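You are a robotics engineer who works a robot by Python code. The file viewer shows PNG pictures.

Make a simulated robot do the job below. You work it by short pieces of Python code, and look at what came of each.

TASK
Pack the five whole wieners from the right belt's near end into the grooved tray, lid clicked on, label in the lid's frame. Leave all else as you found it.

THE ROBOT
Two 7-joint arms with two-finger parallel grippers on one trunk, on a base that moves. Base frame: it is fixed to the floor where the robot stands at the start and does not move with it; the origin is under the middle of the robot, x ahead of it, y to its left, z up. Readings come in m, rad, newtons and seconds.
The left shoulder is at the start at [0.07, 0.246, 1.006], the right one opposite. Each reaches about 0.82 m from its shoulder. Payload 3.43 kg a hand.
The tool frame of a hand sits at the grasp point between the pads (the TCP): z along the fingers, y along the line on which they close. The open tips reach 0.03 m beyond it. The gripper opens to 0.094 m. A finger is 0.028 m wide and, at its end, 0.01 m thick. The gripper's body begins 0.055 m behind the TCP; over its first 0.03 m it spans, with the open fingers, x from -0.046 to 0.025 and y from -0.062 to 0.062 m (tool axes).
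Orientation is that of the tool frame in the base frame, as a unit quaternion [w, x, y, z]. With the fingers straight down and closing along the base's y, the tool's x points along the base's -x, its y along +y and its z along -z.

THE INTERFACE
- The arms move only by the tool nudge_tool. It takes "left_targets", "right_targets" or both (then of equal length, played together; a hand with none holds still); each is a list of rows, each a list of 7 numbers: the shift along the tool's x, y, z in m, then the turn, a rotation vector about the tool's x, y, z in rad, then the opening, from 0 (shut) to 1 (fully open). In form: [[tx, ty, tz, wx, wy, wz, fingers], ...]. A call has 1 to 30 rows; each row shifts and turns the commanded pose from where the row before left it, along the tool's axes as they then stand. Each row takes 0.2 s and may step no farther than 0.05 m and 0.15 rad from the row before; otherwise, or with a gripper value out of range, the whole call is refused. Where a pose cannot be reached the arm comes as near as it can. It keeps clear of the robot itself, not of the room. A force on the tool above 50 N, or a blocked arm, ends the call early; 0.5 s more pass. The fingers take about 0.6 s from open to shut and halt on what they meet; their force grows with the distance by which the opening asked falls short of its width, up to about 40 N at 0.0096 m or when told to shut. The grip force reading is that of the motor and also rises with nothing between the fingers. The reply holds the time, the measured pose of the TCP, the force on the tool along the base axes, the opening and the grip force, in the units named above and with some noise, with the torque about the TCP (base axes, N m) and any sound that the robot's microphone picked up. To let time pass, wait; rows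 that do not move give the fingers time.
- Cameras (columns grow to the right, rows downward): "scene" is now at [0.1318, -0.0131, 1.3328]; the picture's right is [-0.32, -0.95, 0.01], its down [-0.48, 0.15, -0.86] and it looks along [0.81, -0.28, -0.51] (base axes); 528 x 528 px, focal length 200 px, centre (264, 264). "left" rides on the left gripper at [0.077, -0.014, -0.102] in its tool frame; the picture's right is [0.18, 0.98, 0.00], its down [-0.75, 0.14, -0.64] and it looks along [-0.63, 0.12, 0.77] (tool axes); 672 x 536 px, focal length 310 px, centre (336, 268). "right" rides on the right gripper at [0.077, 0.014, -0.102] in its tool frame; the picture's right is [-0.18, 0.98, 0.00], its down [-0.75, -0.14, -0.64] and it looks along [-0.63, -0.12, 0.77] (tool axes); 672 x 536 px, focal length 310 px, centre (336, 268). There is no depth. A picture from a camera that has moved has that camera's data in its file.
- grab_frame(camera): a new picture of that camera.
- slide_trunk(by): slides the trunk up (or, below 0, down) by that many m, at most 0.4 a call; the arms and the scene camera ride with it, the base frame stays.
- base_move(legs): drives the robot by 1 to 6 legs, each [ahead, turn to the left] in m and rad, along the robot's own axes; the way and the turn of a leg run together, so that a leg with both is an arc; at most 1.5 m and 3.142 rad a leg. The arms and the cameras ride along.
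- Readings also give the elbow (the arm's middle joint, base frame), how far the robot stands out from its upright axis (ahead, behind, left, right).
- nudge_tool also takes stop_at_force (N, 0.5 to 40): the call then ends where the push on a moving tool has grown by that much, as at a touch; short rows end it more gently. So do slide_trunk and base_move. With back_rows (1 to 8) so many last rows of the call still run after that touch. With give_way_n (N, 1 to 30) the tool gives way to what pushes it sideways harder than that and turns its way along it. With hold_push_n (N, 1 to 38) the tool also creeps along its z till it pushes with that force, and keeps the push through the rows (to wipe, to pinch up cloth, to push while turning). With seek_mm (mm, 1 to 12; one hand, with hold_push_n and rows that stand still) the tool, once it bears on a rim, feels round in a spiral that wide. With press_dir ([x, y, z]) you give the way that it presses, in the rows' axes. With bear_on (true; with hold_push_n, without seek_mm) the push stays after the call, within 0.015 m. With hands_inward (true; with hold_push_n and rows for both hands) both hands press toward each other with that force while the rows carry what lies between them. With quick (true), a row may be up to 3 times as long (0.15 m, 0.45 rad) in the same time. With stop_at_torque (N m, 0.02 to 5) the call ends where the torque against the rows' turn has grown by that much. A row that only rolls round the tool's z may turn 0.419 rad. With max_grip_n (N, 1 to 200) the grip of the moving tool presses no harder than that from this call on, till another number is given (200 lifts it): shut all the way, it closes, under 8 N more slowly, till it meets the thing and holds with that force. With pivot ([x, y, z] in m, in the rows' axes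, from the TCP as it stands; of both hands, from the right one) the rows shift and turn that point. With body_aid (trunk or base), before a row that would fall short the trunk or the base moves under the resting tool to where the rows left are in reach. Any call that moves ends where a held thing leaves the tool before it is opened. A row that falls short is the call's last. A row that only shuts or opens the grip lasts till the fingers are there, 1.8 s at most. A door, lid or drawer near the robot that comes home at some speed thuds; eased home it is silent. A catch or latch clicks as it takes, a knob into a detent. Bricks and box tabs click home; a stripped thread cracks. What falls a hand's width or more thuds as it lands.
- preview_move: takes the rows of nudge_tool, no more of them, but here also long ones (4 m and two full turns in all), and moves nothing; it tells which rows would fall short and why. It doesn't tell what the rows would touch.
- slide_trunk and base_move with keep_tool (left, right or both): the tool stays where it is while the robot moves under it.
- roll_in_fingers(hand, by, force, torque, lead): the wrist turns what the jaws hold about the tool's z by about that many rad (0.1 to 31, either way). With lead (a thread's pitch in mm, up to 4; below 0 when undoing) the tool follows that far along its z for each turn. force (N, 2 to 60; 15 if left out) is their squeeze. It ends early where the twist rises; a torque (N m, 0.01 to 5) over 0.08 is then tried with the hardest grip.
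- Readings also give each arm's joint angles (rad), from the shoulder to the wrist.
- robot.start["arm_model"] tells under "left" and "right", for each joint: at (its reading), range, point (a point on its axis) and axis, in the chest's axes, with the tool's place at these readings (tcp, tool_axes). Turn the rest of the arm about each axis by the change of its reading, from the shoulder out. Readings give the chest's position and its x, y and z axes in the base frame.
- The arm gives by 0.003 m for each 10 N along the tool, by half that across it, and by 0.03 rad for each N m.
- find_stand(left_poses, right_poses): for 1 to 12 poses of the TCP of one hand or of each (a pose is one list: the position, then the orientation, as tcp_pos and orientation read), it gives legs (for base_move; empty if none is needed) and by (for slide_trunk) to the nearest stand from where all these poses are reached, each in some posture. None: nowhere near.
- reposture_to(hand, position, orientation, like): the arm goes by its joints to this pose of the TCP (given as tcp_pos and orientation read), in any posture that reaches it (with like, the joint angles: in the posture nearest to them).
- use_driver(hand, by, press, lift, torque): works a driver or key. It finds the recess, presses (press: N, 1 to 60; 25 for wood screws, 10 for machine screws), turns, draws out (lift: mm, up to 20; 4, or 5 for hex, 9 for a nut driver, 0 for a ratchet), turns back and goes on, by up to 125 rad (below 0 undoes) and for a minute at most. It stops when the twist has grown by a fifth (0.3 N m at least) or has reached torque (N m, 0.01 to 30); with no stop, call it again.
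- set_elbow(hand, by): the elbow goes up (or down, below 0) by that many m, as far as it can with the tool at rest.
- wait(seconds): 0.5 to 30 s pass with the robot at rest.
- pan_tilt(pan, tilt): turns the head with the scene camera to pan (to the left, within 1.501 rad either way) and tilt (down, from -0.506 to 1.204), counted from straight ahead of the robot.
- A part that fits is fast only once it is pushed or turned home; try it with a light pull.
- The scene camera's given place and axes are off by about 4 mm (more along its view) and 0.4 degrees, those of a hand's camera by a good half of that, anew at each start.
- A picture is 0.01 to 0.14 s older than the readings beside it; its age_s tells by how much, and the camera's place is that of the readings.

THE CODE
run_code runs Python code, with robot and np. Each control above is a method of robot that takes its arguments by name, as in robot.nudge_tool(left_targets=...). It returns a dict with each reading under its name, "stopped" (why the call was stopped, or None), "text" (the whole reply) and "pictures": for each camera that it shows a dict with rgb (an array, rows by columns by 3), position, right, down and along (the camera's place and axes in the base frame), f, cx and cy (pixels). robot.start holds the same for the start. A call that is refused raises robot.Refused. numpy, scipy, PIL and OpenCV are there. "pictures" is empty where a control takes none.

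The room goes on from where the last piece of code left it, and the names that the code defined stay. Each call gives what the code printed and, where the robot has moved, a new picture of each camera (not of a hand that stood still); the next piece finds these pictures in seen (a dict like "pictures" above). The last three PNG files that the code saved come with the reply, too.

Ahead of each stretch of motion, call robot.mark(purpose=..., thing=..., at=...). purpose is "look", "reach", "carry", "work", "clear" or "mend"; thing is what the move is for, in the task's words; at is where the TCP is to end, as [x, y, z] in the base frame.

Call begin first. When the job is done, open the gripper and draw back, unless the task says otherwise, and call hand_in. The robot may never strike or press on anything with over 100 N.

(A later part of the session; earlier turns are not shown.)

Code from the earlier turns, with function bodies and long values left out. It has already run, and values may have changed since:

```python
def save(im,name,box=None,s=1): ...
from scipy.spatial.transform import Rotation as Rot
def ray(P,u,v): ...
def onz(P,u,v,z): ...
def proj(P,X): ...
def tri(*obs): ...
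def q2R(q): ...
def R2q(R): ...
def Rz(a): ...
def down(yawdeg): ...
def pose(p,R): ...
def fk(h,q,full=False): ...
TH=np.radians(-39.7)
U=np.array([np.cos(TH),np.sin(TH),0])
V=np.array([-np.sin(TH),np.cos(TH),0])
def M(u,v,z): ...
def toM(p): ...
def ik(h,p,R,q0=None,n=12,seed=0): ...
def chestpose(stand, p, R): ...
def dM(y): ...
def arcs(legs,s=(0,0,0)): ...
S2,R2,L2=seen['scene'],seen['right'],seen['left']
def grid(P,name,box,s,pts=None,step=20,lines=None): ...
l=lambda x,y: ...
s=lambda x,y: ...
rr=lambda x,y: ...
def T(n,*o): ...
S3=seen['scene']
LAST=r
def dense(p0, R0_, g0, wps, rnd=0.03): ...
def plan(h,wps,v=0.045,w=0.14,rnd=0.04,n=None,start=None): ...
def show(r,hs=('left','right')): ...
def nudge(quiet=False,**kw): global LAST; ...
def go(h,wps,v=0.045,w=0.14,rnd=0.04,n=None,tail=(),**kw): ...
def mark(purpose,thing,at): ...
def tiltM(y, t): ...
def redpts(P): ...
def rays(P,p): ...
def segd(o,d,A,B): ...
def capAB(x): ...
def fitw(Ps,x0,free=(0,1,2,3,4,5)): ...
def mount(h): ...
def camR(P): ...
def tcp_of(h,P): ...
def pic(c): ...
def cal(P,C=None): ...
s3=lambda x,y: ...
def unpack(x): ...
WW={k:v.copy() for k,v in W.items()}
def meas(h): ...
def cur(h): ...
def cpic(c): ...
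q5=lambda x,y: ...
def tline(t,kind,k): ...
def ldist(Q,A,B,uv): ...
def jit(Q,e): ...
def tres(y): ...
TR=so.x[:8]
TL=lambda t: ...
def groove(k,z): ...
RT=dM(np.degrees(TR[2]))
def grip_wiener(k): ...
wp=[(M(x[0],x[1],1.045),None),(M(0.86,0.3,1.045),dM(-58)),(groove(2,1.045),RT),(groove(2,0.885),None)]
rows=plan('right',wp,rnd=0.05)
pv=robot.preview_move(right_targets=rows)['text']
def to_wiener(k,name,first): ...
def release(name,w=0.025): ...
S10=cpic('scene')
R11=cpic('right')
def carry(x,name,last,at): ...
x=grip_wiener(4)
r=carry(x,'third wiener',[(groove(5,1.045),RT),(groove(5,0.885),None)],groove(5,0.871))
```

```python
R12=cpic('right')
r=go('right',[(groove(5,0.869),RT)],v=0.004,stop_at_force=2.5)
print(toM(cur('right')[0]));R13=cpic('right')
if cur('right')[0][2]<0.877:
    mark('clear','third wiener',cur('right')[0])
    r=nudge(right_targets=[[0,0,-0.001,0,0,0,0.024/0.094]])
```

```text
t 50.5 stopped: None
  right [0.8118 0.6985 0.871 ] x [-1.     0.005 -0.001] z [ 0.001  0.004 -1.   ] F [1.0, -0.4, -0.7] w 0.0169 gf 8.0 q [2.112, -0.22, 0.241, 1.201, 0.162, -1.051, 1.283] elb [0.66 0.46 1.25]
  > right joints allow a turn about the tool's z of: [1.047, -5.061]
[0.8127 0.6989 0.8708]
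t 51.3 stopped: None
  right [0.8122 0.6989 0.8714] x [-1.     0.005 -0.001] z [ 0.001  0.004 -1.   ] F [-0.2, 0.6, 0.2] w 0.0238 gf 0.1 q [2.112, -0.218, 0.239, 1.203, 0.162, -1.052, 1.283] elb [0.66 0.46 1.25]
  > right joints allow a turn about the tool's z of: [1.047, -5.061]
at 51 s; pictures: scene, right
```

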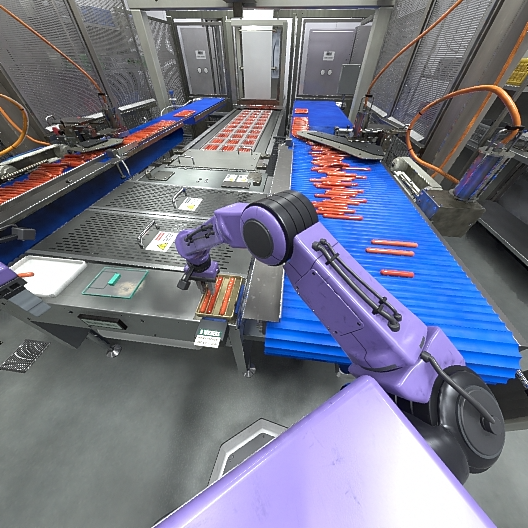

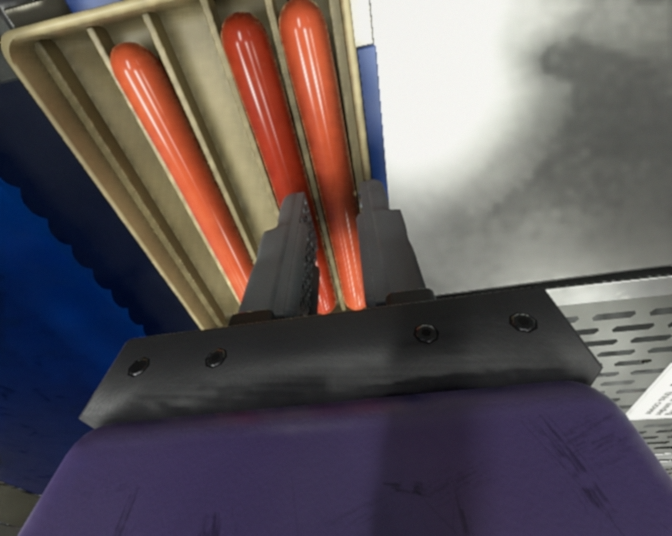

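```python
to_wiener(5,'fourth wiener',[(groove(5,1.035),None,None)])
grid(cpic('scene'),'b.png',(185,265,295,355),6)
x=grip_wiener(5)
r=carry(x,'fourth wiener',[(groove(3,1.045),RT),(groove(3,0.886),None)],groove(3,0.871))
```

```text
20 every row is in reach
t 55.8 stopped: None
  right [0.9721 0.0881 1.0092] x [-0.002  1.    -0.005] z [-0.003 -0.005 -1.   ] F [0.3, 0.1, 0.2] w 0.0329 gf 0.1 q [2.676, 0.52, -0.85, 1.384, 0.398, -1.269, 1.552] elb [0.68 0.2  1.33]
  > right joints allow a turn about the tool's z of: [1.745, -4.887]
(array([ 0.9725,  0.0869,  0.9577, -0.01  ,  0.1579,  0.0081]), [305], 0.00038) [0.972  0.0875 1.0089]
fit [ 0.9723  0.0869  0.9577 -0.0051  0.1579  0.0081]
t 58.5 stopped: None
  right [0.9719 0.0879 0.986 ] x [ 0.007  1.    -0.003] z [ 0.003 -0.004 -1.   ] F [-0.9, -0.1, -0.2] w 0.0169 gf 8.8 q [2.646, 0.543, -0.841, 1.401, 0.387, -1.197, 1.527] elb [0.69 0.2  1.32]
  > left_mean force: [-0.06, 0.15, 0.05]
  > right_mean force: [-0.04, 0.04, 0.08]
  > right joints allow a turn about the tool's z of: [1.745, -4.887]
20 every row is in reach
t 63.0 stopped: None
  right [0.8095 0.6548 0.8864] x [-1.     0.005 -0.001] z [ 0.001  0.004 -1.   ] F [0.6, 0.0, -0.7] w 0.0169 gf 8.5 q [2.265, -0.232, 0.152, 1.424, 0.297, -0.953, 1.115] elb [0.64 0.45 1.29]
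  > right joints allow a turn about the tool's z of: [0.524, -5.061]
at 63 s; pictures: scene, right, b.png, a.png
```

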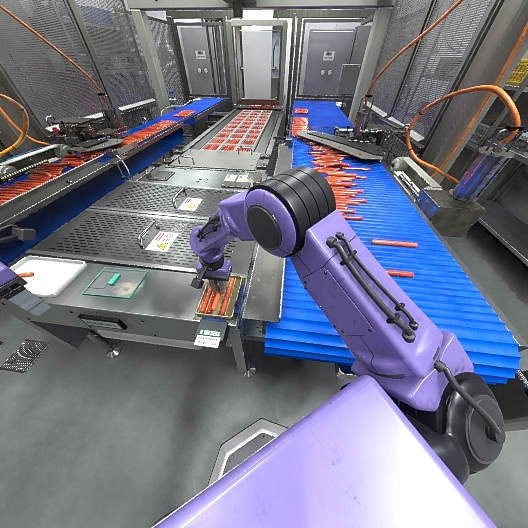

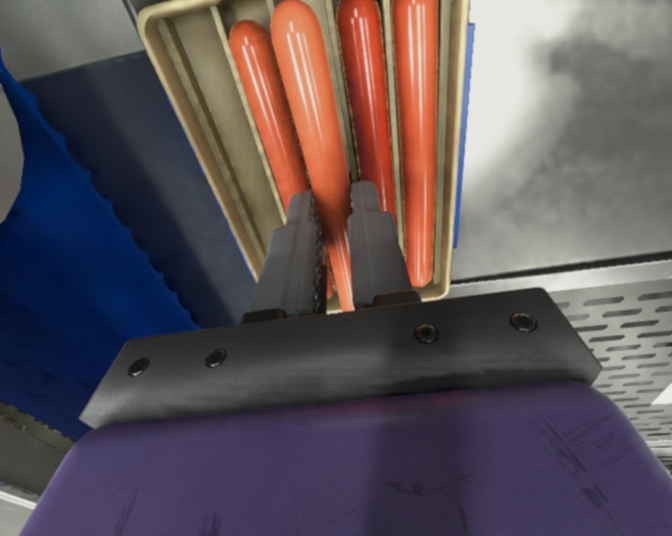

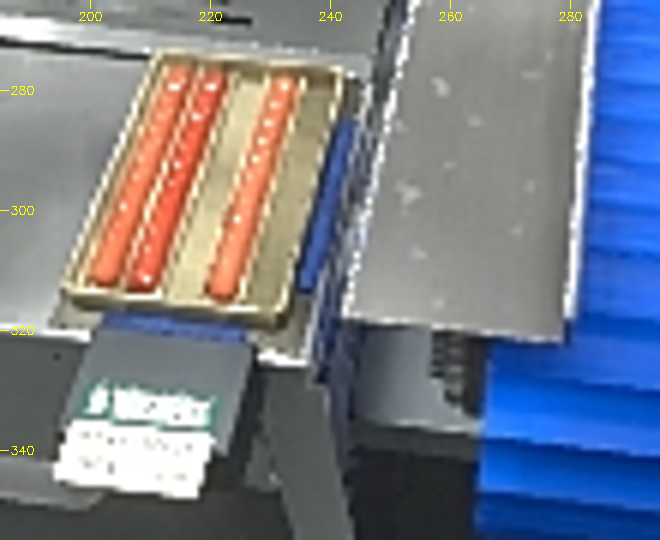

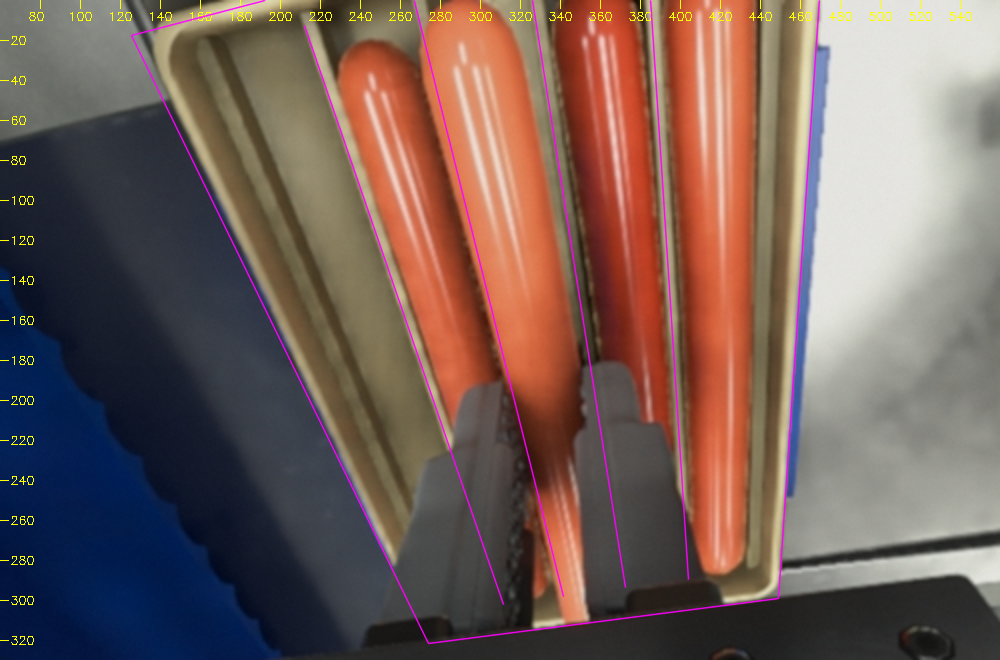

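```python
R14=cpic('right')
r=go('right',[(groove(3,0.871)+U*0.001,RT)],v=0.01)
assert abs(r['right_wrist_force'][2])<5
release('fourth wiener',0.024);R15=cpic('right')
grid(cal(R15),'a.png',(60,0,560,330),2)
to_wiener(6,'fifth wiener',[(groove(3,1.04),None,None)])
grid(cpic('scene'),'b.png',(185,265,295,355),6)
```

```text
t 64.2 stopped: None
  right [0.8141 0.6549 0.871 ] x [-1.     0.005  0.002] z [-0.002 -0.007 -1.   ] F [0.1, 0.3, -0.7] w 0.0169 gf 8.6 q [2.224, -0.239, 0.138, 1.401, 0.29, -0.939, 1.112] elb [0.64 0.46 1.27]
  > right joints allow a turn about the tool's z of: [0.698, -5.061]
t 64.7 stopped: None
  right [0.8142 0.6551 0.8708] x [-1.     0.005  0.002] z [-0.002 -0.007 -1.   ] F [0.0, -0.2, 0.6] w 0.0238 gf 0.0 q [2.222, -0.239, 0.138, 1.398, 0.29, -0.941, 1.114] elb [0.64 0.46 1.27]
  > left_mean force: [0.02, -0.29, -0.18]
  > right_mean force: [-0.26, 0.03, -0.27]
  > right joints allow a turn about the tool's z of: [0.698, -5.061]
20 every row is in reach
t 69.3 stopped: None
  right [1.0201 0.0572 1.0045] x [0.004 1.    0.004] z [-0.     0.004 -1.   ] F [-0.3, 0.1, -0.2] w 0.0327 gf 0.0 q [2.505, 0.696, -0.766, 1.014, 0.466, -1.45, 1.602] elb [0.72 0.18 1.28]
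  > right joints allow a turn about the tool's z of: [1.571, -5.236]
(array([ 1.0209,  0.0567,  0.9577, -0.0158,  0.1579,  0.0081]), [278], 0.00044) [1.0202 0.0565 1.0036]
at 69 s; pictures: scene, right, a.png, b.png
```

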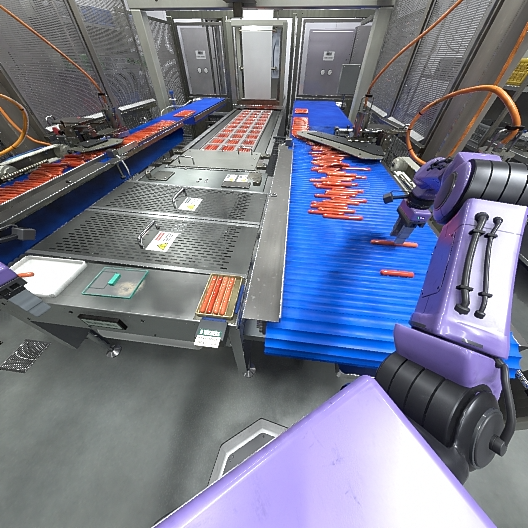

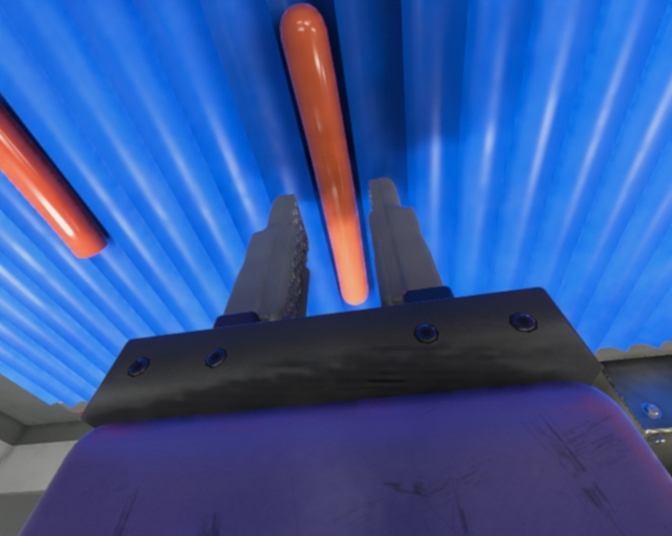

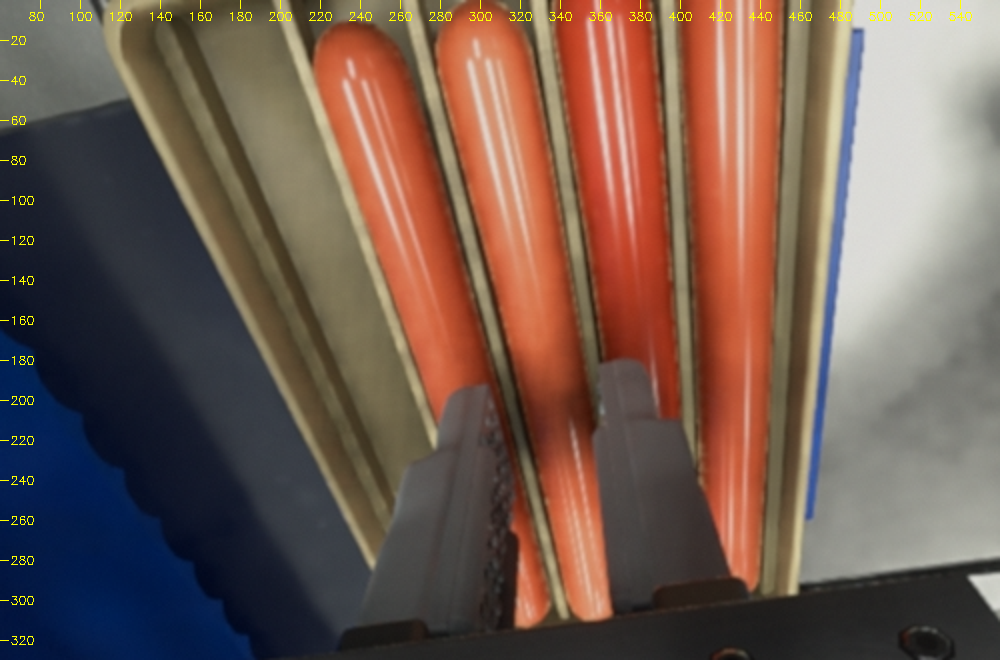

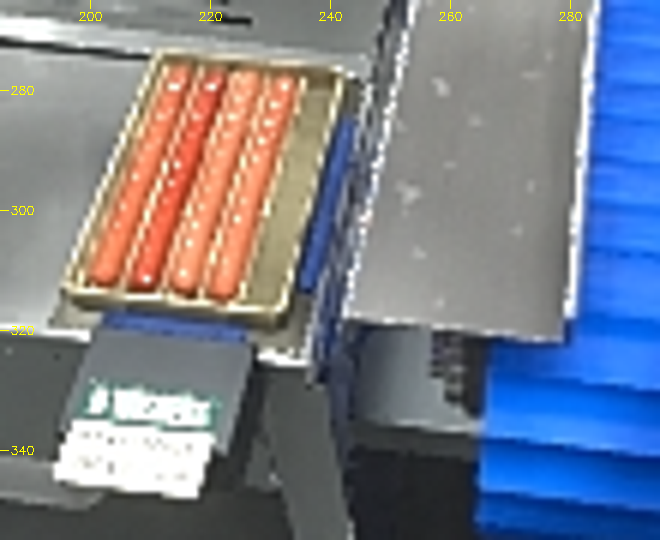

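```python
x=grip_wiener(6)
RT1=Rot.from_rotvec(U*np.radians(-7)).as_matrix()@RT
g1=lambda zc,dv=0: groove(1,zc)+V*dv-RT1[:,2]*0.028
r=carry(x,'fifth wiener',[(g1(1.017,0.025),RT1),(g1(0.862,0.003),None)],g1(0.845))
grid(cpic('scene'),'b.png',(185,215,295,355),7)
```

```text
fit [ 1.021   0.0567  0.9577 -0.0168  0.1579  0.0081]
t 71.3 stopped: None
  right [1.0221 0.0573 0.9853] x [ 0.002  1.    -0.004] z [ 0.    -0.004 -1.   ] F [-0.8, 0.4, 0.8] w 0.017 gf 7.6 q [2.47, 0.705, -0.754, 1.028, 0.454, -1.398, 1.583] elb [0.72 0.18 1.27]
  > left_mean force: [-0.14, -0.05, -0.12]
  > right_mean force: [-0.02, -0.02, 0.33]
  > right joints allow a turn about the tool's z of: [1.571, -5.236]
20 every row is in reach
t 75.8 stopped: None
  right [0.8114 0.6168 0.8897] x [-1.     0.002 -0.003] z [ 0.003 -0.12  -0.993] F [-0.4, 0.3, -0.8] w 0.0169 gf 7.4 q [2.302, -0.197, 0.162, 1.489, 0.187, -1.038, 1.21] elb [0.64 0.44 1.29]
  > right joints allow a turn about the tool's z of: [0.698, -5.061]
at 76 s; pictures: scene, right, a.png, b.png
```

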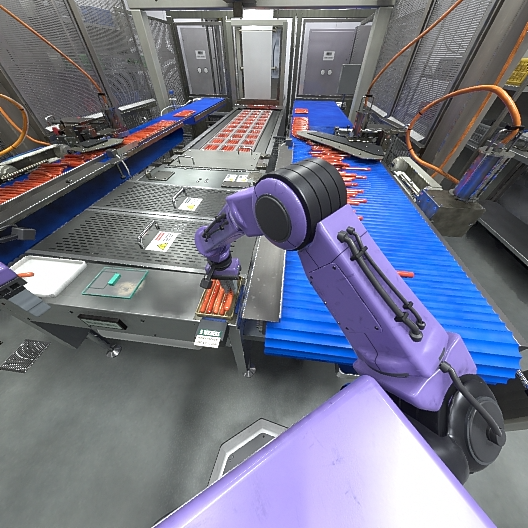

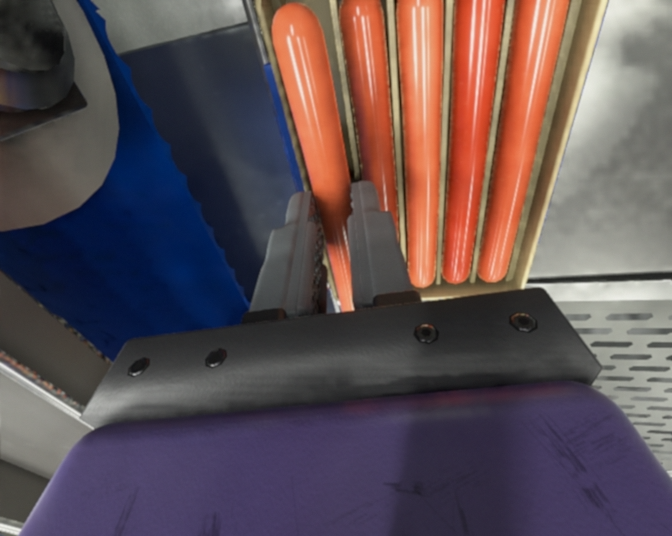

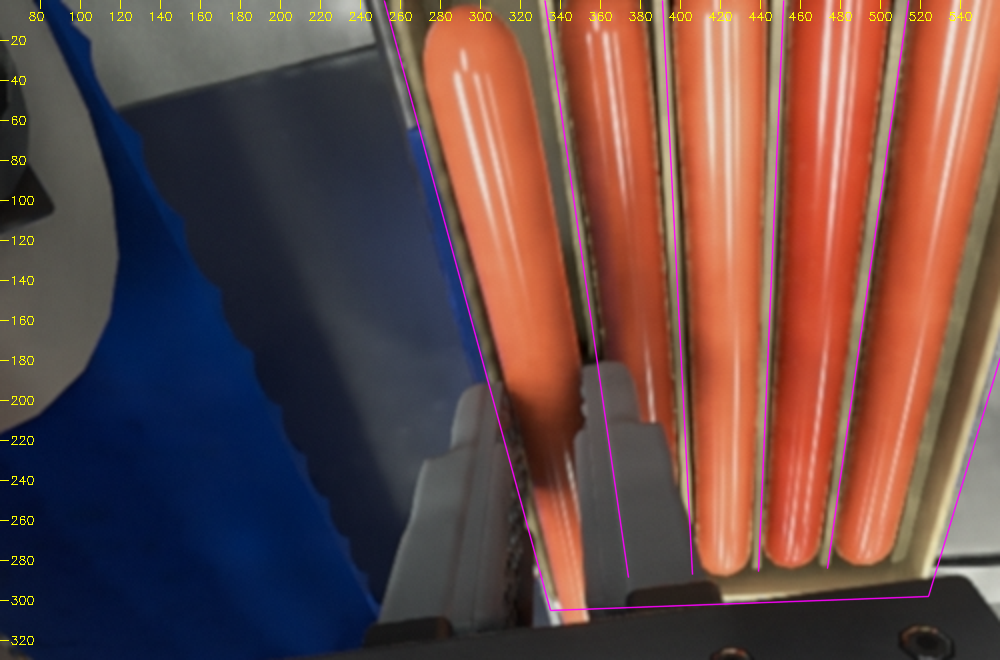

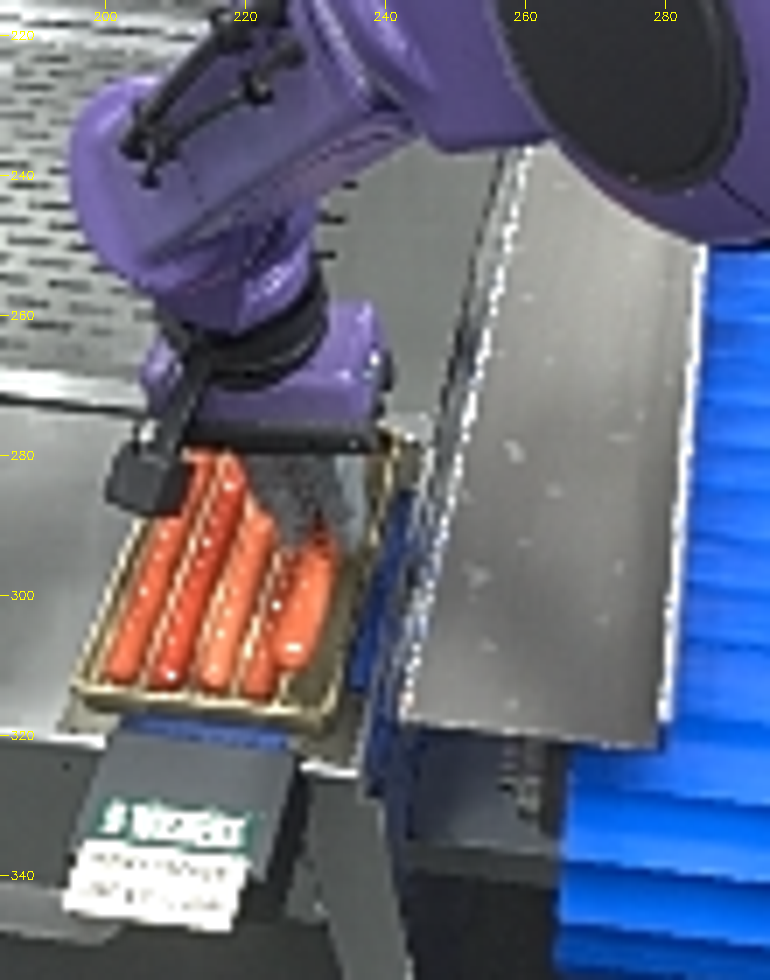

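```python
R16=cpic('right')
r=go('right',[(g1(0.8445),RT1)],v=0.01)
assert np.linalg.norm(r['right_wrist_force'])<5
release('fifth wiener',0.024);R17=cpic('right')
```

```text
t 76.9 stopped: None
  right [0.8096 0.6133 0.8747] x [-1.     0.004 -0.004] z [ 0.003 -0.122 -0.993] F [0.3, -0.2, -0.2] w 0.0169 gf 7.8 q [2.272, -0.201, 0.152, 1.497, 0.173, -0.991, 1.194] elb [0.64 0.44 1.28]
  > right joints allow a turn about the tool's z of: [0.698, -5.061]
t 77.5 stopped: None
  right [0.8099 0.6132 0.8743] x [-1.     0.004 -0.004] z [ 0.003 -0.122 -0.993] F [0.1, 0.0, 0.7] w 0.0238 gf 0.0 q [2.271, -0.201, 0.152, 1.496, 0.173, -0.991, 1.194] elb [0.64 0.44 1.28]
  > left_mean force: [-0.22, 0.04, 0.34]
  > right_mean force: [0.11, 0.29, 0.01]
  > right joints allow a turn about the tool's z of: [0.698, -5.061]
at 78 s; pictures: scene, right
```

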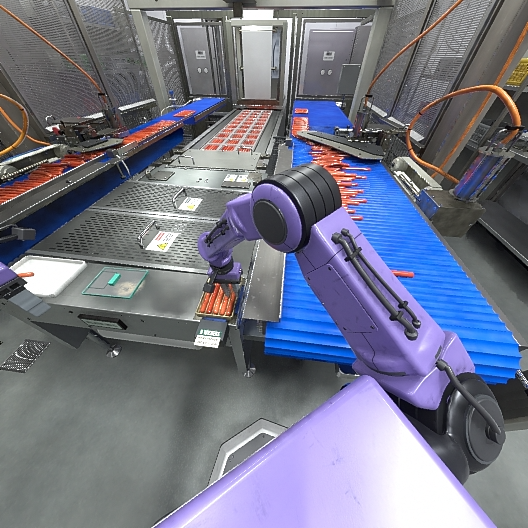

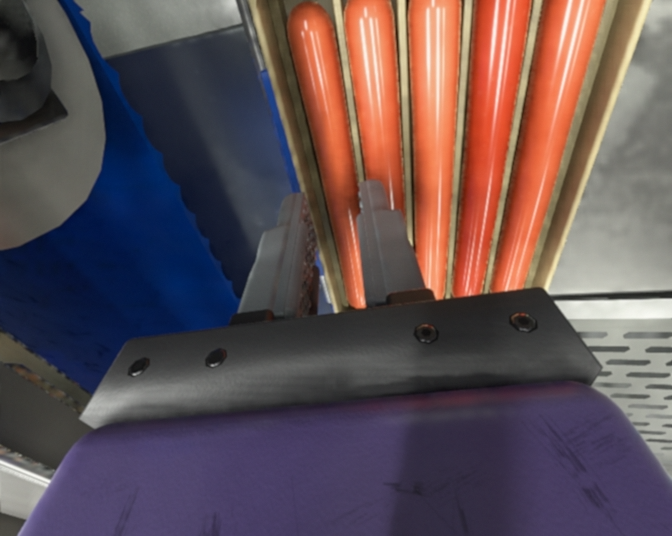

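```python
wp=[(g1(0.985,0.025),None,None),(M(0.66,0.57,1.06),dM(10),0.5)]
rows=plan('right',wp,rnd=0.05);pv=robot.preview_move(right_targets=rows)['text'];print(pv)
if 'fall short' not in pv:
    mark('clear','grooved tray',wp[-1][0]);r=nudge(right_targets=rows)
    R18=cpic('right');S18=cpic('scene')
    grid(R18,'a.png',(300,40,520,330),4)
for stand in [(0.382,0.456,8,1.126),(0.365,0.444,0,1.126)]:
    q=np.array(LAST['left_joint angles']);print(stand)
    for n,p,y in [('park',M(.6,1.,1.05),160),('over',M(.832,1.08,.97),180),('lid',M(.832,1.08,.86),180),('mid',M(.82,.87,.92),225),('tray',M(.811,.655,.88),270)]:
        o=ik('left',*chestpose(stand,p,dM(y)),q0=q,n=1)
        if o:q=o[0]
        print(n,o)
```

```text
every row is in reach
t 79.9 stopped: None
  right [0.6592 0.5688 1.0592] x [-0.985 -0.174 -0.001] z [ 0.001  0.003 -1.   ] F [0.5, -0.3, -0.5] w 0.0456 gf 0.1 q [2.96, 0.126, 0.541, 2.059, 0.082, -1.169, 1.408] elb [0.56 0.29 1.41]
  > right joints allow a turn about the tool's z of: [1.571, -6.109]
(0.382, 0.456, 8, 1.126)
park [array([ 2.1035,  1.9791,  1.5192,  2.1057,  0.3755,  2.8172, -1.5937])]
over [array([ 2.2455,  1.0606,  0.5989,  1.137 ,  1.5206,  1.6644, -0.7634])]
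lid [array([ 1.9554,  1.0569,  0.6715,  1.1064,  1.6364,  1.3885, -0.6659])]
mid [array([2.2643, 1.0729, 0.6755, 1.8042, 1.4079, 1.4756, 0.7628])]
tray [array([2.    , 0.6477, 0.9357, 1.9462, 1.4147, 1.3057, 2.2065])]
(0.365, 0.444, 0, 1.126)
park [array([ 1.9376,  2.1553,  1.7004,  2.0765,  0.3692,  2.8101, -1.6749])]
over [array([ 2.3816,  1.2919,  0.583 ,  1.1354,  1.2929,  1.7869, -0.8299])]
lid [array([ 2.0463,  1.2705,  0.6372,  1.1049,  1.5228,  1.4442, -0.7133])]
mid [array([2.362 , 1.371 , 0.6494, 1.8423, 1.1782, 1.6662, 0.6749])]
tray [array([2.0248, 0.8978, 0.8948, 2.0272, 1.3104, 1.3749, 2.1889])]
at 80 s; pictures: scene, right, a.png
```

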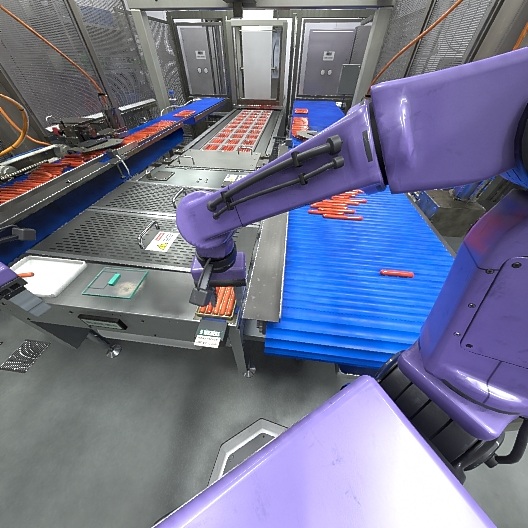

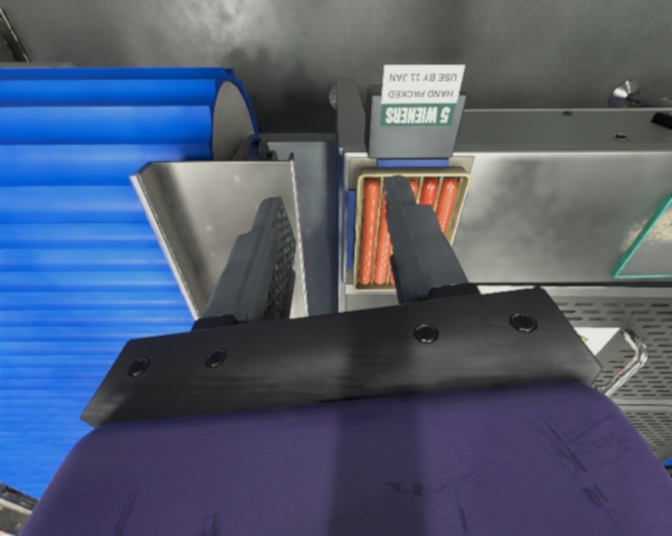

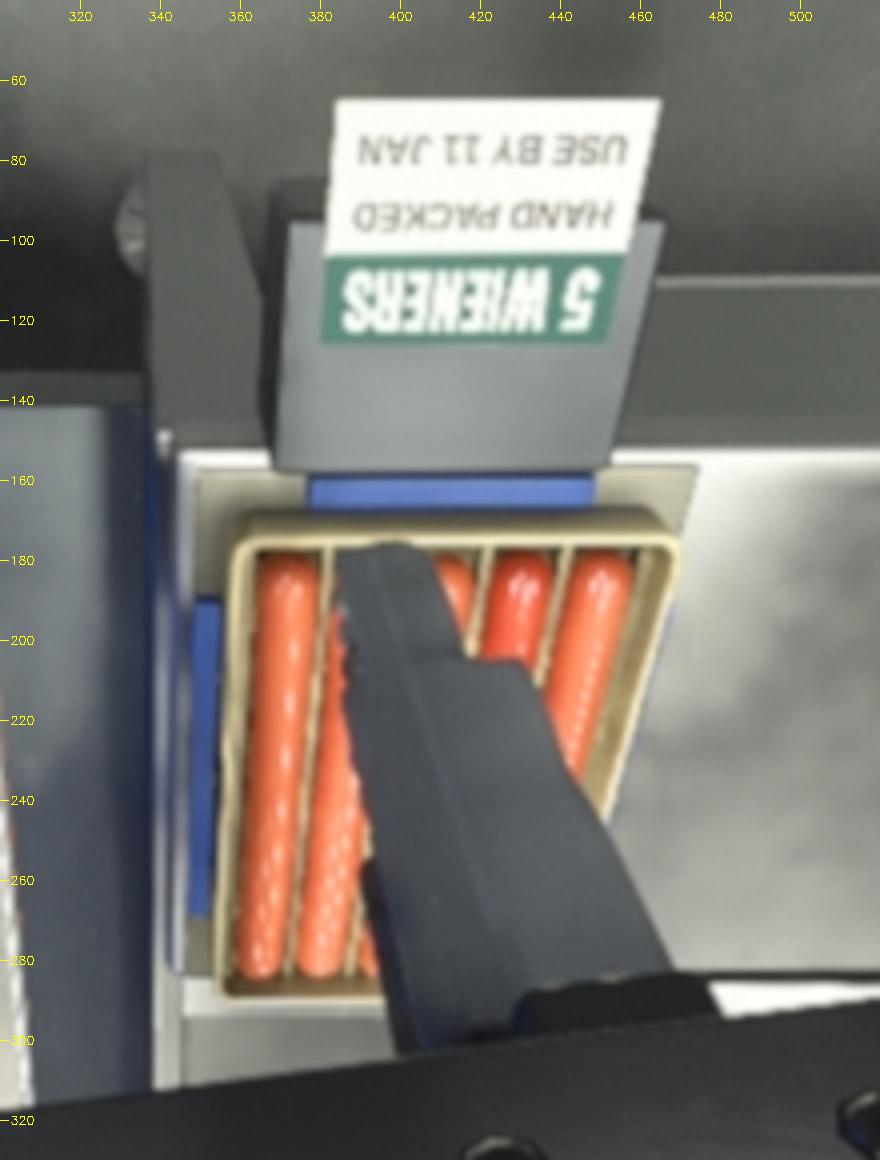

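```python
mark('reach','lid',M(0.832,1.08,0.86))
r=robot.base_move(legs=[[0.10,float(np.radians(-27))]]);LAST=r;show(r);print(toM(np.r_[r['robot x, y, heading'][:2],0]),np.degrees(r['robot x, y, heading'][2]-TH))
mark('look','lid and grooved tray',r['left_tcp_pos'])
r=robot.pan_tilt(pan=0.55,tilt=0.9);LAST=r
S19,L19,R19=cpic('scene'),cpic('left'),cpic('right')
```

```text
t 82.0 stopped: None
  left [0.9207 0.8303 1.0507] x [ 0.677 -0.736  0.   ] z [ 0.002  0.002 -1.   ] F [0.4, -0.3, 0.7] w 0.0506 gf 0.0 q [2.135, 0.728, 1.028, 1.311, 1.407, 1.873, -1.101] elb [0.6  0.91 1.24]
  right [0.7789 0.4202 1.0593] x [-0.956  0.293 -0.001] z [ 0.002  0.002 -1.   ] F [0.6, 0.1, 1.0] w 0.0456 gf 0.0 q [2.96, 0.126, 0.539, 2.061, 0.084, -1.169, 1.407] elb [0.56 0.22 1.4 ]
[0.3824 0.4589 0.    ] 8.07272970877856
at 84 s; pictures: scene, right, left
```

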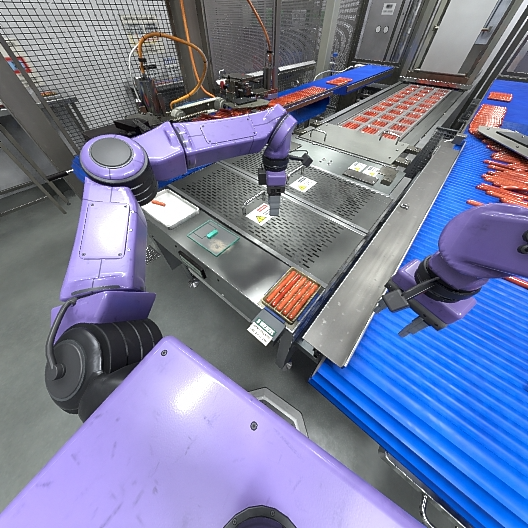

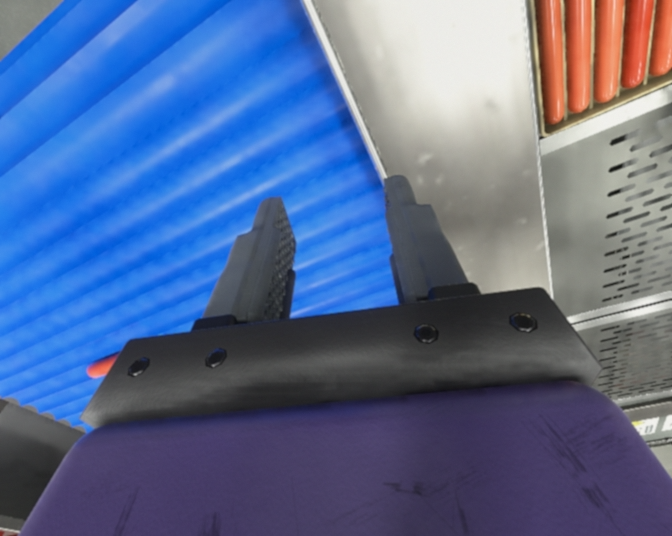

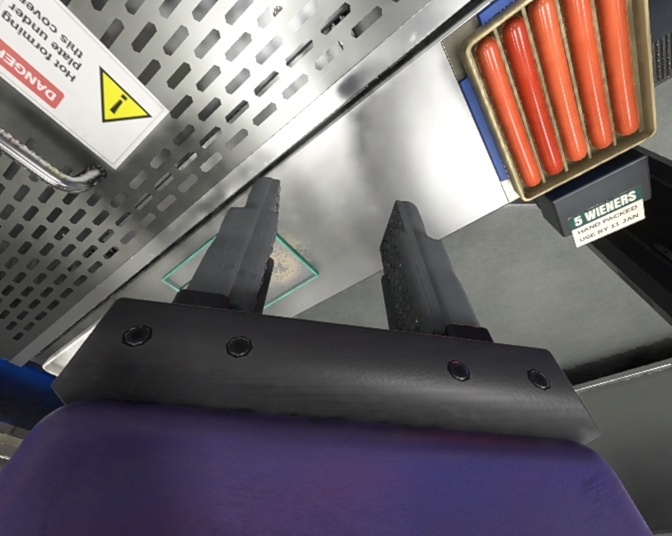

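```python
wp=[(M(0.845,1.07,0.965),dM(180),0.05/0.094)]
rows=plan('left',wp);pv=robot.preview_move(left_targets=rows)['text'];print(pv)
if 'fall short' not in pv:
    mark('reach','lid',M(0.832,1.075,0.858));r=nudge(left_targets=rows)
    L20=cpic('left');S20=cpic('scene')
    grid(L20,'a.png',(130,0,530,300),3)
grid(cal(L19),'b.png',(440,0,672,260),4,lines=TL(TR))
grid(S19,'c.png',(180,210,250,265),14,step=10)
```

```text
every row is in reach
t 85.9 stopped: None
  left [0.8462 1.0712 0.9632] x [ 1.    -0.003 -0.006] z [-0.006 -0.    -1.   ] F [-0.5, -0.1, 0.9] w 0.0506 gf 0.1 q [2.063, 1.084, 0.885, 1.112, 1.335, 1.765, -0.757] elb [0.52 0.97 1.18]
  > left joints allow a turn about the tool's z of: [2.269, -3.665]
at 86 s; pictures: scene, left, a.png, b.png, c.png
```

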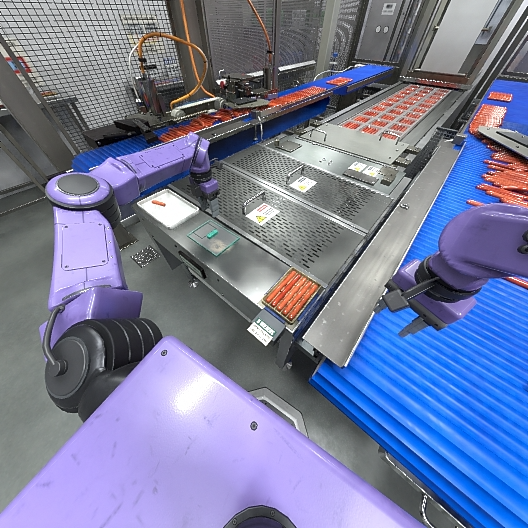

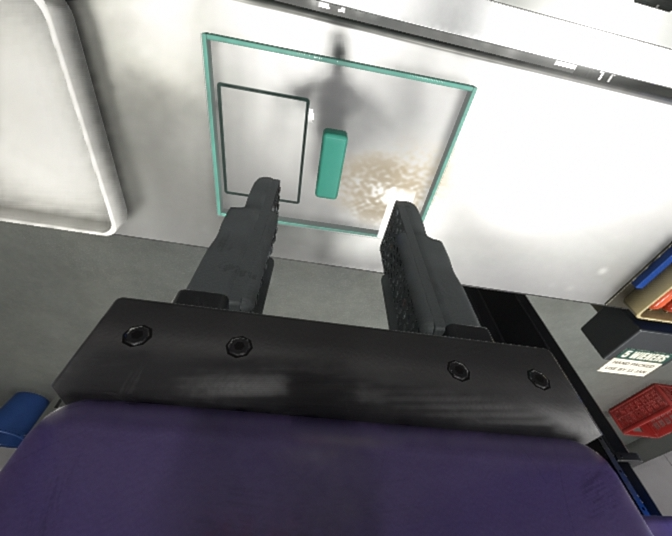

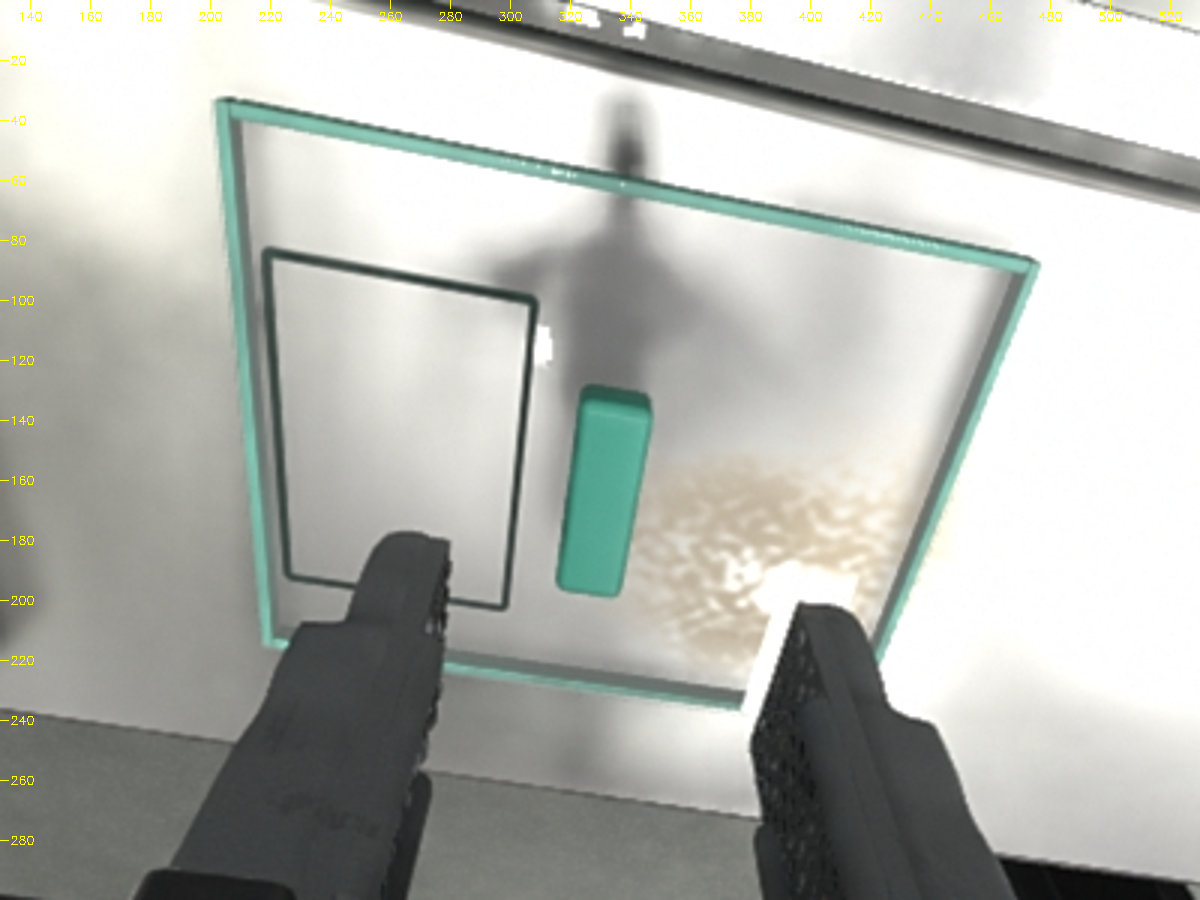

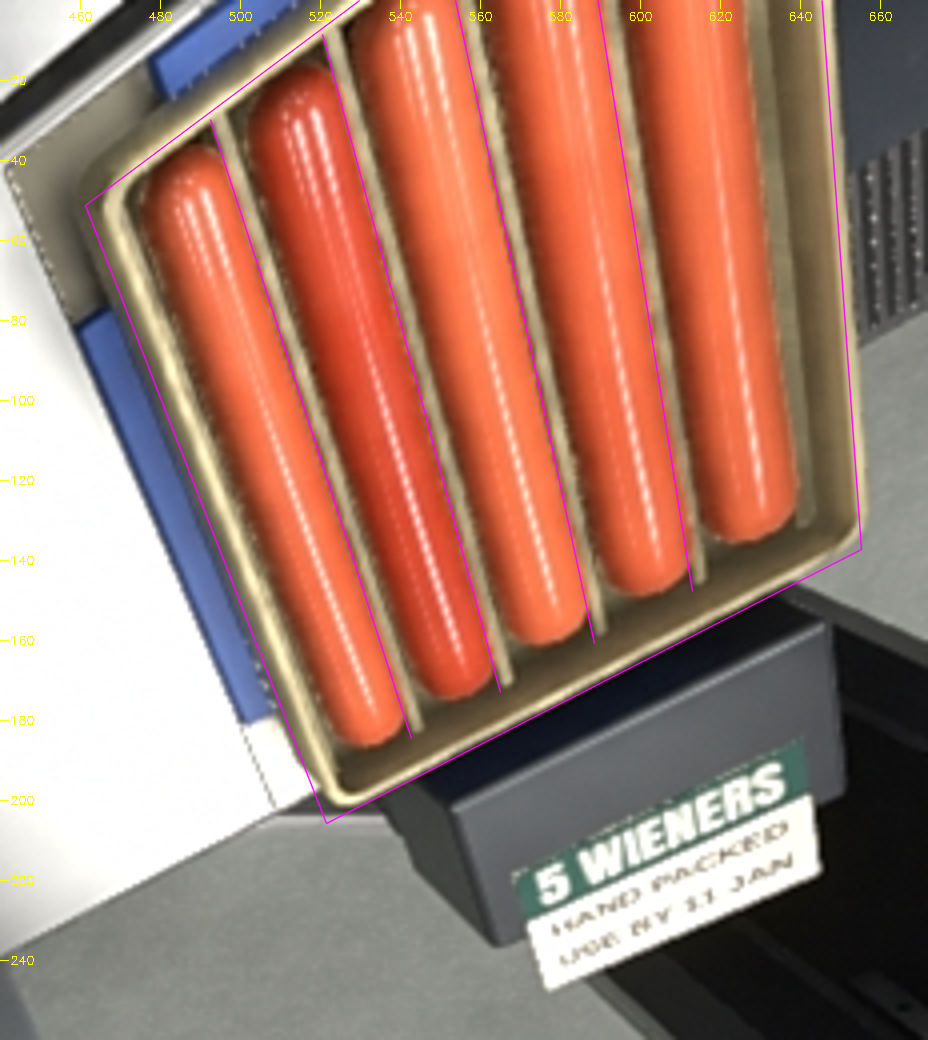

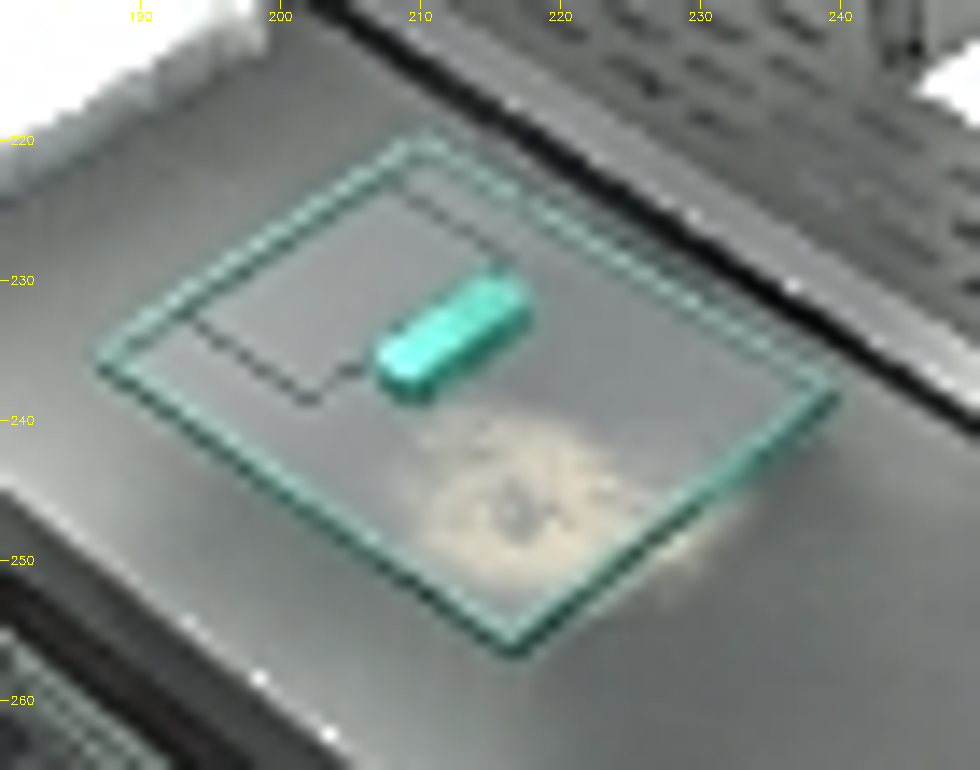

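```python
cL20,cS19,cS3,cR18,cL19,cL2=cal(L20),cal(S19),cal(S3),cal(R18),cal(L19),cal(L2)
l20=lambda x,y:(cL20,130+x/3,y/3)
s19=lambda x,y:(cS19,180+x/14,210+y/14)
s3b=lambda x,y:(cS3,70+x/10,250+y/10)
T('FL',l20(216,100),s19(425,130),s3b(348,170),(cL19,161.5,279))
T('FR',l20(1040,264),s19(838,384),s3b(790,203),(cR18,613,278))
T('NL',l20(263,647),s19(95,358),s3b(116,432))
T('NR',s19(514,647),s3b(606,477),(cL19,319.5,274))
T('knobtop',l20(604,502),s19(450,322),s3b(443,288))
for z in (0.825,0.828):
    print(z)
    for n,p in [('FL',(216,100)),('FR',(1040,264)),('NL',(263,647)),('Nedge',(738,712)),('Redge',(880,657)),('fFL',(267,252)),('fFR',(535,299)),('fNL',(289,577)),('fNR',(506,608))]: print(n,toM(onz(*l20(*p),z)))
for z in (0.838,0.842):
    print([toM(onz(*l20(*p),z)) for p in [(579,400),(653,412),(555,591),(620,600)]])
```

```text
FL [0.8925 1.1629 0.8224] [0.0009, 0.0012, 0.0013, 0.0025]
FR [0.8971 0.9796 0.8211] [0.0011, 0.0004, 0.0021, 0.0008]
NL [0.7607 1.1602 0.8224] [0.0011, 0.0017, 0.0012]
NR [0.7652 0.9749 0.8212] [0.0013, 0.0009, 0.0015]
knobtop [0.8287 1.0706 0.839 ] [0.0007, 0.0011, 0.0009]
0.825
FL [0.8924 1.1629 0.825 ]
FR [0.8966 0.9819 0.825 ]
NL [0.7615 1.1604 0.825 ]
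Nedge [0.7653 1.0163 0.825 ]
Redge [0.7923 0.9801 0.825 ]
fFL [0.8663 1.154  0.825 ]
fFR [0.8681 1.0935 0.825 ]
fNL [0.7859 1.152  0.825 ]
fNR [0.7877 1.0913 0.825 ]
0.828
FL [0.8928 1.1619 0.828 ]
FR [0.8969 0.9832 0.828 ]
NL [0.7635 1.1594 0.828 ]
Nedge [0.7673 1.0172 0.828 ]
Redge [0.7939 0.9814 0.828 ]
fFL [0.867  1.1531 0.828 ]
fFR [0.8688 1.0934 0.828 ]
fNL [0.7876 1.1511 0.828 ]
fNR [0.7893 1.0912 0.828 ]
[array([0.8518, 1.0801, 0.838 ]), array([0.8524, 1.0625, 0.838 ]), array([0.8023, 1.0785, 0.838 ]), array([0.803, 1.061, 0.838])]
[array([0.853 , 1.0802, 0.842 ]), array([0.8536, 1.0629, 0.842 ]), array([0.8044, 1.0786, 0.842 ]), array([0.805 , 1.0614, 0.842 ])]
at 86 s; pictures: none, as the robot has not moved
```

```python
RL=dM(181.5)
r=go('left',[(M(0.829,1.0703,0.90),RL,0.036/0.094),(M(0.829,1.0703,0.866),None,None)],v=0.035)
L21=cpic('left')
r=go('left',[(M(0.829,1.0703,0.852),RL)],v=0.004,stop_at_force=2.5)
L22=cpic('left');print(toM(cur('left')[0]))
```

```text
t 87.3 stopped: None
  left [0.8291 1.0705 0.8652] x [1.    0.031 0.004] z [ 0.004  0.001 -1.   ] F [0.1, 0.1, 0.4] w 0.036 gf 0.2 q [1.874, 1.147, 0.901, 1.187, 1.41, 1.494, -0.586] elb [0.52 0.98 1.15]
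  > left joints allow a turn about the tool's z of: [2.269, -3.491]
t 89.2 stopped: stopped in row 6 (left hand): the force on the tool changed by as much as was asked; the commanded pose now lies on the row's line, as far along as the tool got
  left [0.8295 1.0696 0.8544] x [1.    0.025 0.003] z [ 0.003 -0.003 -1.   ] F [-1.5, -0.3, 0.2] w 0.0357 gf 0.0 q [1.841, 1.136, 0.904, 1.171, 1.431, 1.463, -0.59] elb [0.52 0.98 1.15]
  > left joints allow a turn about the tool's z of: [2.269, -3.491]
  > stopped in row 6 (left hand): the force on the tool changed by as much as was asked; the commanded pose now lies on the row's line, as far along as the tool got
[0.8294 1.0703 0.8541]
at 89 s; pictures: scene, left
```

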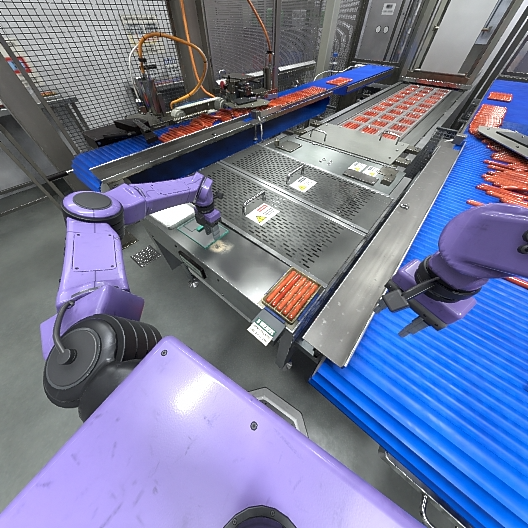

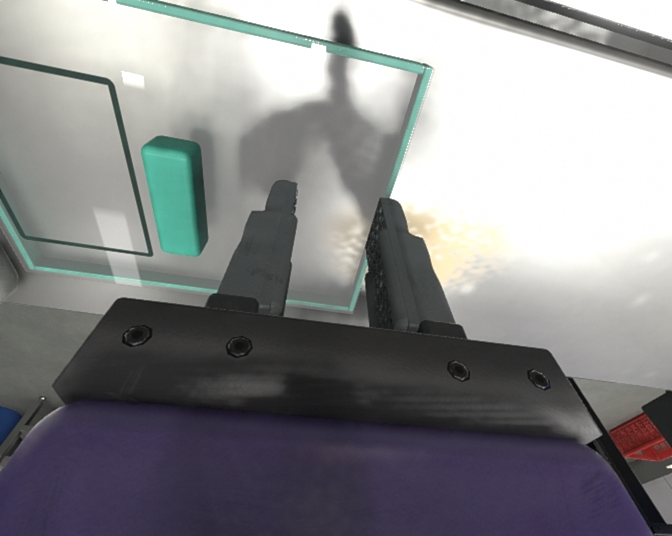

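```python
grid(L21,'a.png',(0,0,672,400),1.5,step=40)
S22=cpic('scene')
grid(S22,'b.png',(130,170,260,275),8,step=10)
grid(S20,'c.png',(130,170,260,275),8,step=10)
print(toM(L21['position']),toM(L22['position']),toM(L20['position']),L21['age_s'],L22['age_s'])
print(r['text'])
```

```text
[0.904  1.0864 0.9677] [0.9052 1.0873 0.9561] [0.9214 1.0846 1.0668] 0.026 0.047
t: 89.2
left_tcp_pos: [1.3214, 0.2931, 0.8544]
left_orientation: [0.002, 0.945, -0.328, 0.001]
left_wrist_force: [-1.5, -0.3, 0.2]
left_torque: [0.0, -0.02, 0.04]
left_gripper_width: 0.0357
left_grip_force: 0.0
left_joint angles: [1.841, 1.136, 0.904, 1.171, 1.431, 1.463, -0.59]
left_elbow: [1.0301, 0.4214, 1.1491]
right_tcp_pos: [0.8663, -0.1733, 1.0601]
right_orientation: [0.001, 0.475, 0.88, 0.001]
right_wrist_force: [0.8, -0.6, 0.1]
right_torque: [-0.01, 0.0, -0.01]
right_gripper_width: 0.0456
right_grip_force: 0.1
right_joint angles: [2.96, 0.126, 0.539, 2.061, 0.084, -1.169, 1.405]
right_elbow: [0.5698, -0.1964, 1.4051]
left joints allow a turn about the tool's z of: [2.269, -3.491]
trunk travel left (down, up): [-0.706, 0.134]
robot x, y, heading: [0.5873, 0.1088, -0.552]
stands out: [0.635, 0.272, 0.602, 0.336]
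chest position: [0.5847, 0.1095, 1.1251]
chest axes: [[0.8509, -0.5254, 0.0], [0.5254, 0.8509, -0.0001], [0.0001, 0.0001, 1.0]]
head pan, tilt: [0.552, 0.901]
stopped in row 6 (left hand): the force on the tool changed by as much as was asked; the commanded pose now lies on the row's line, as far along as the tool got
at 89 s; pictures: a.png, b.png, c.png
```

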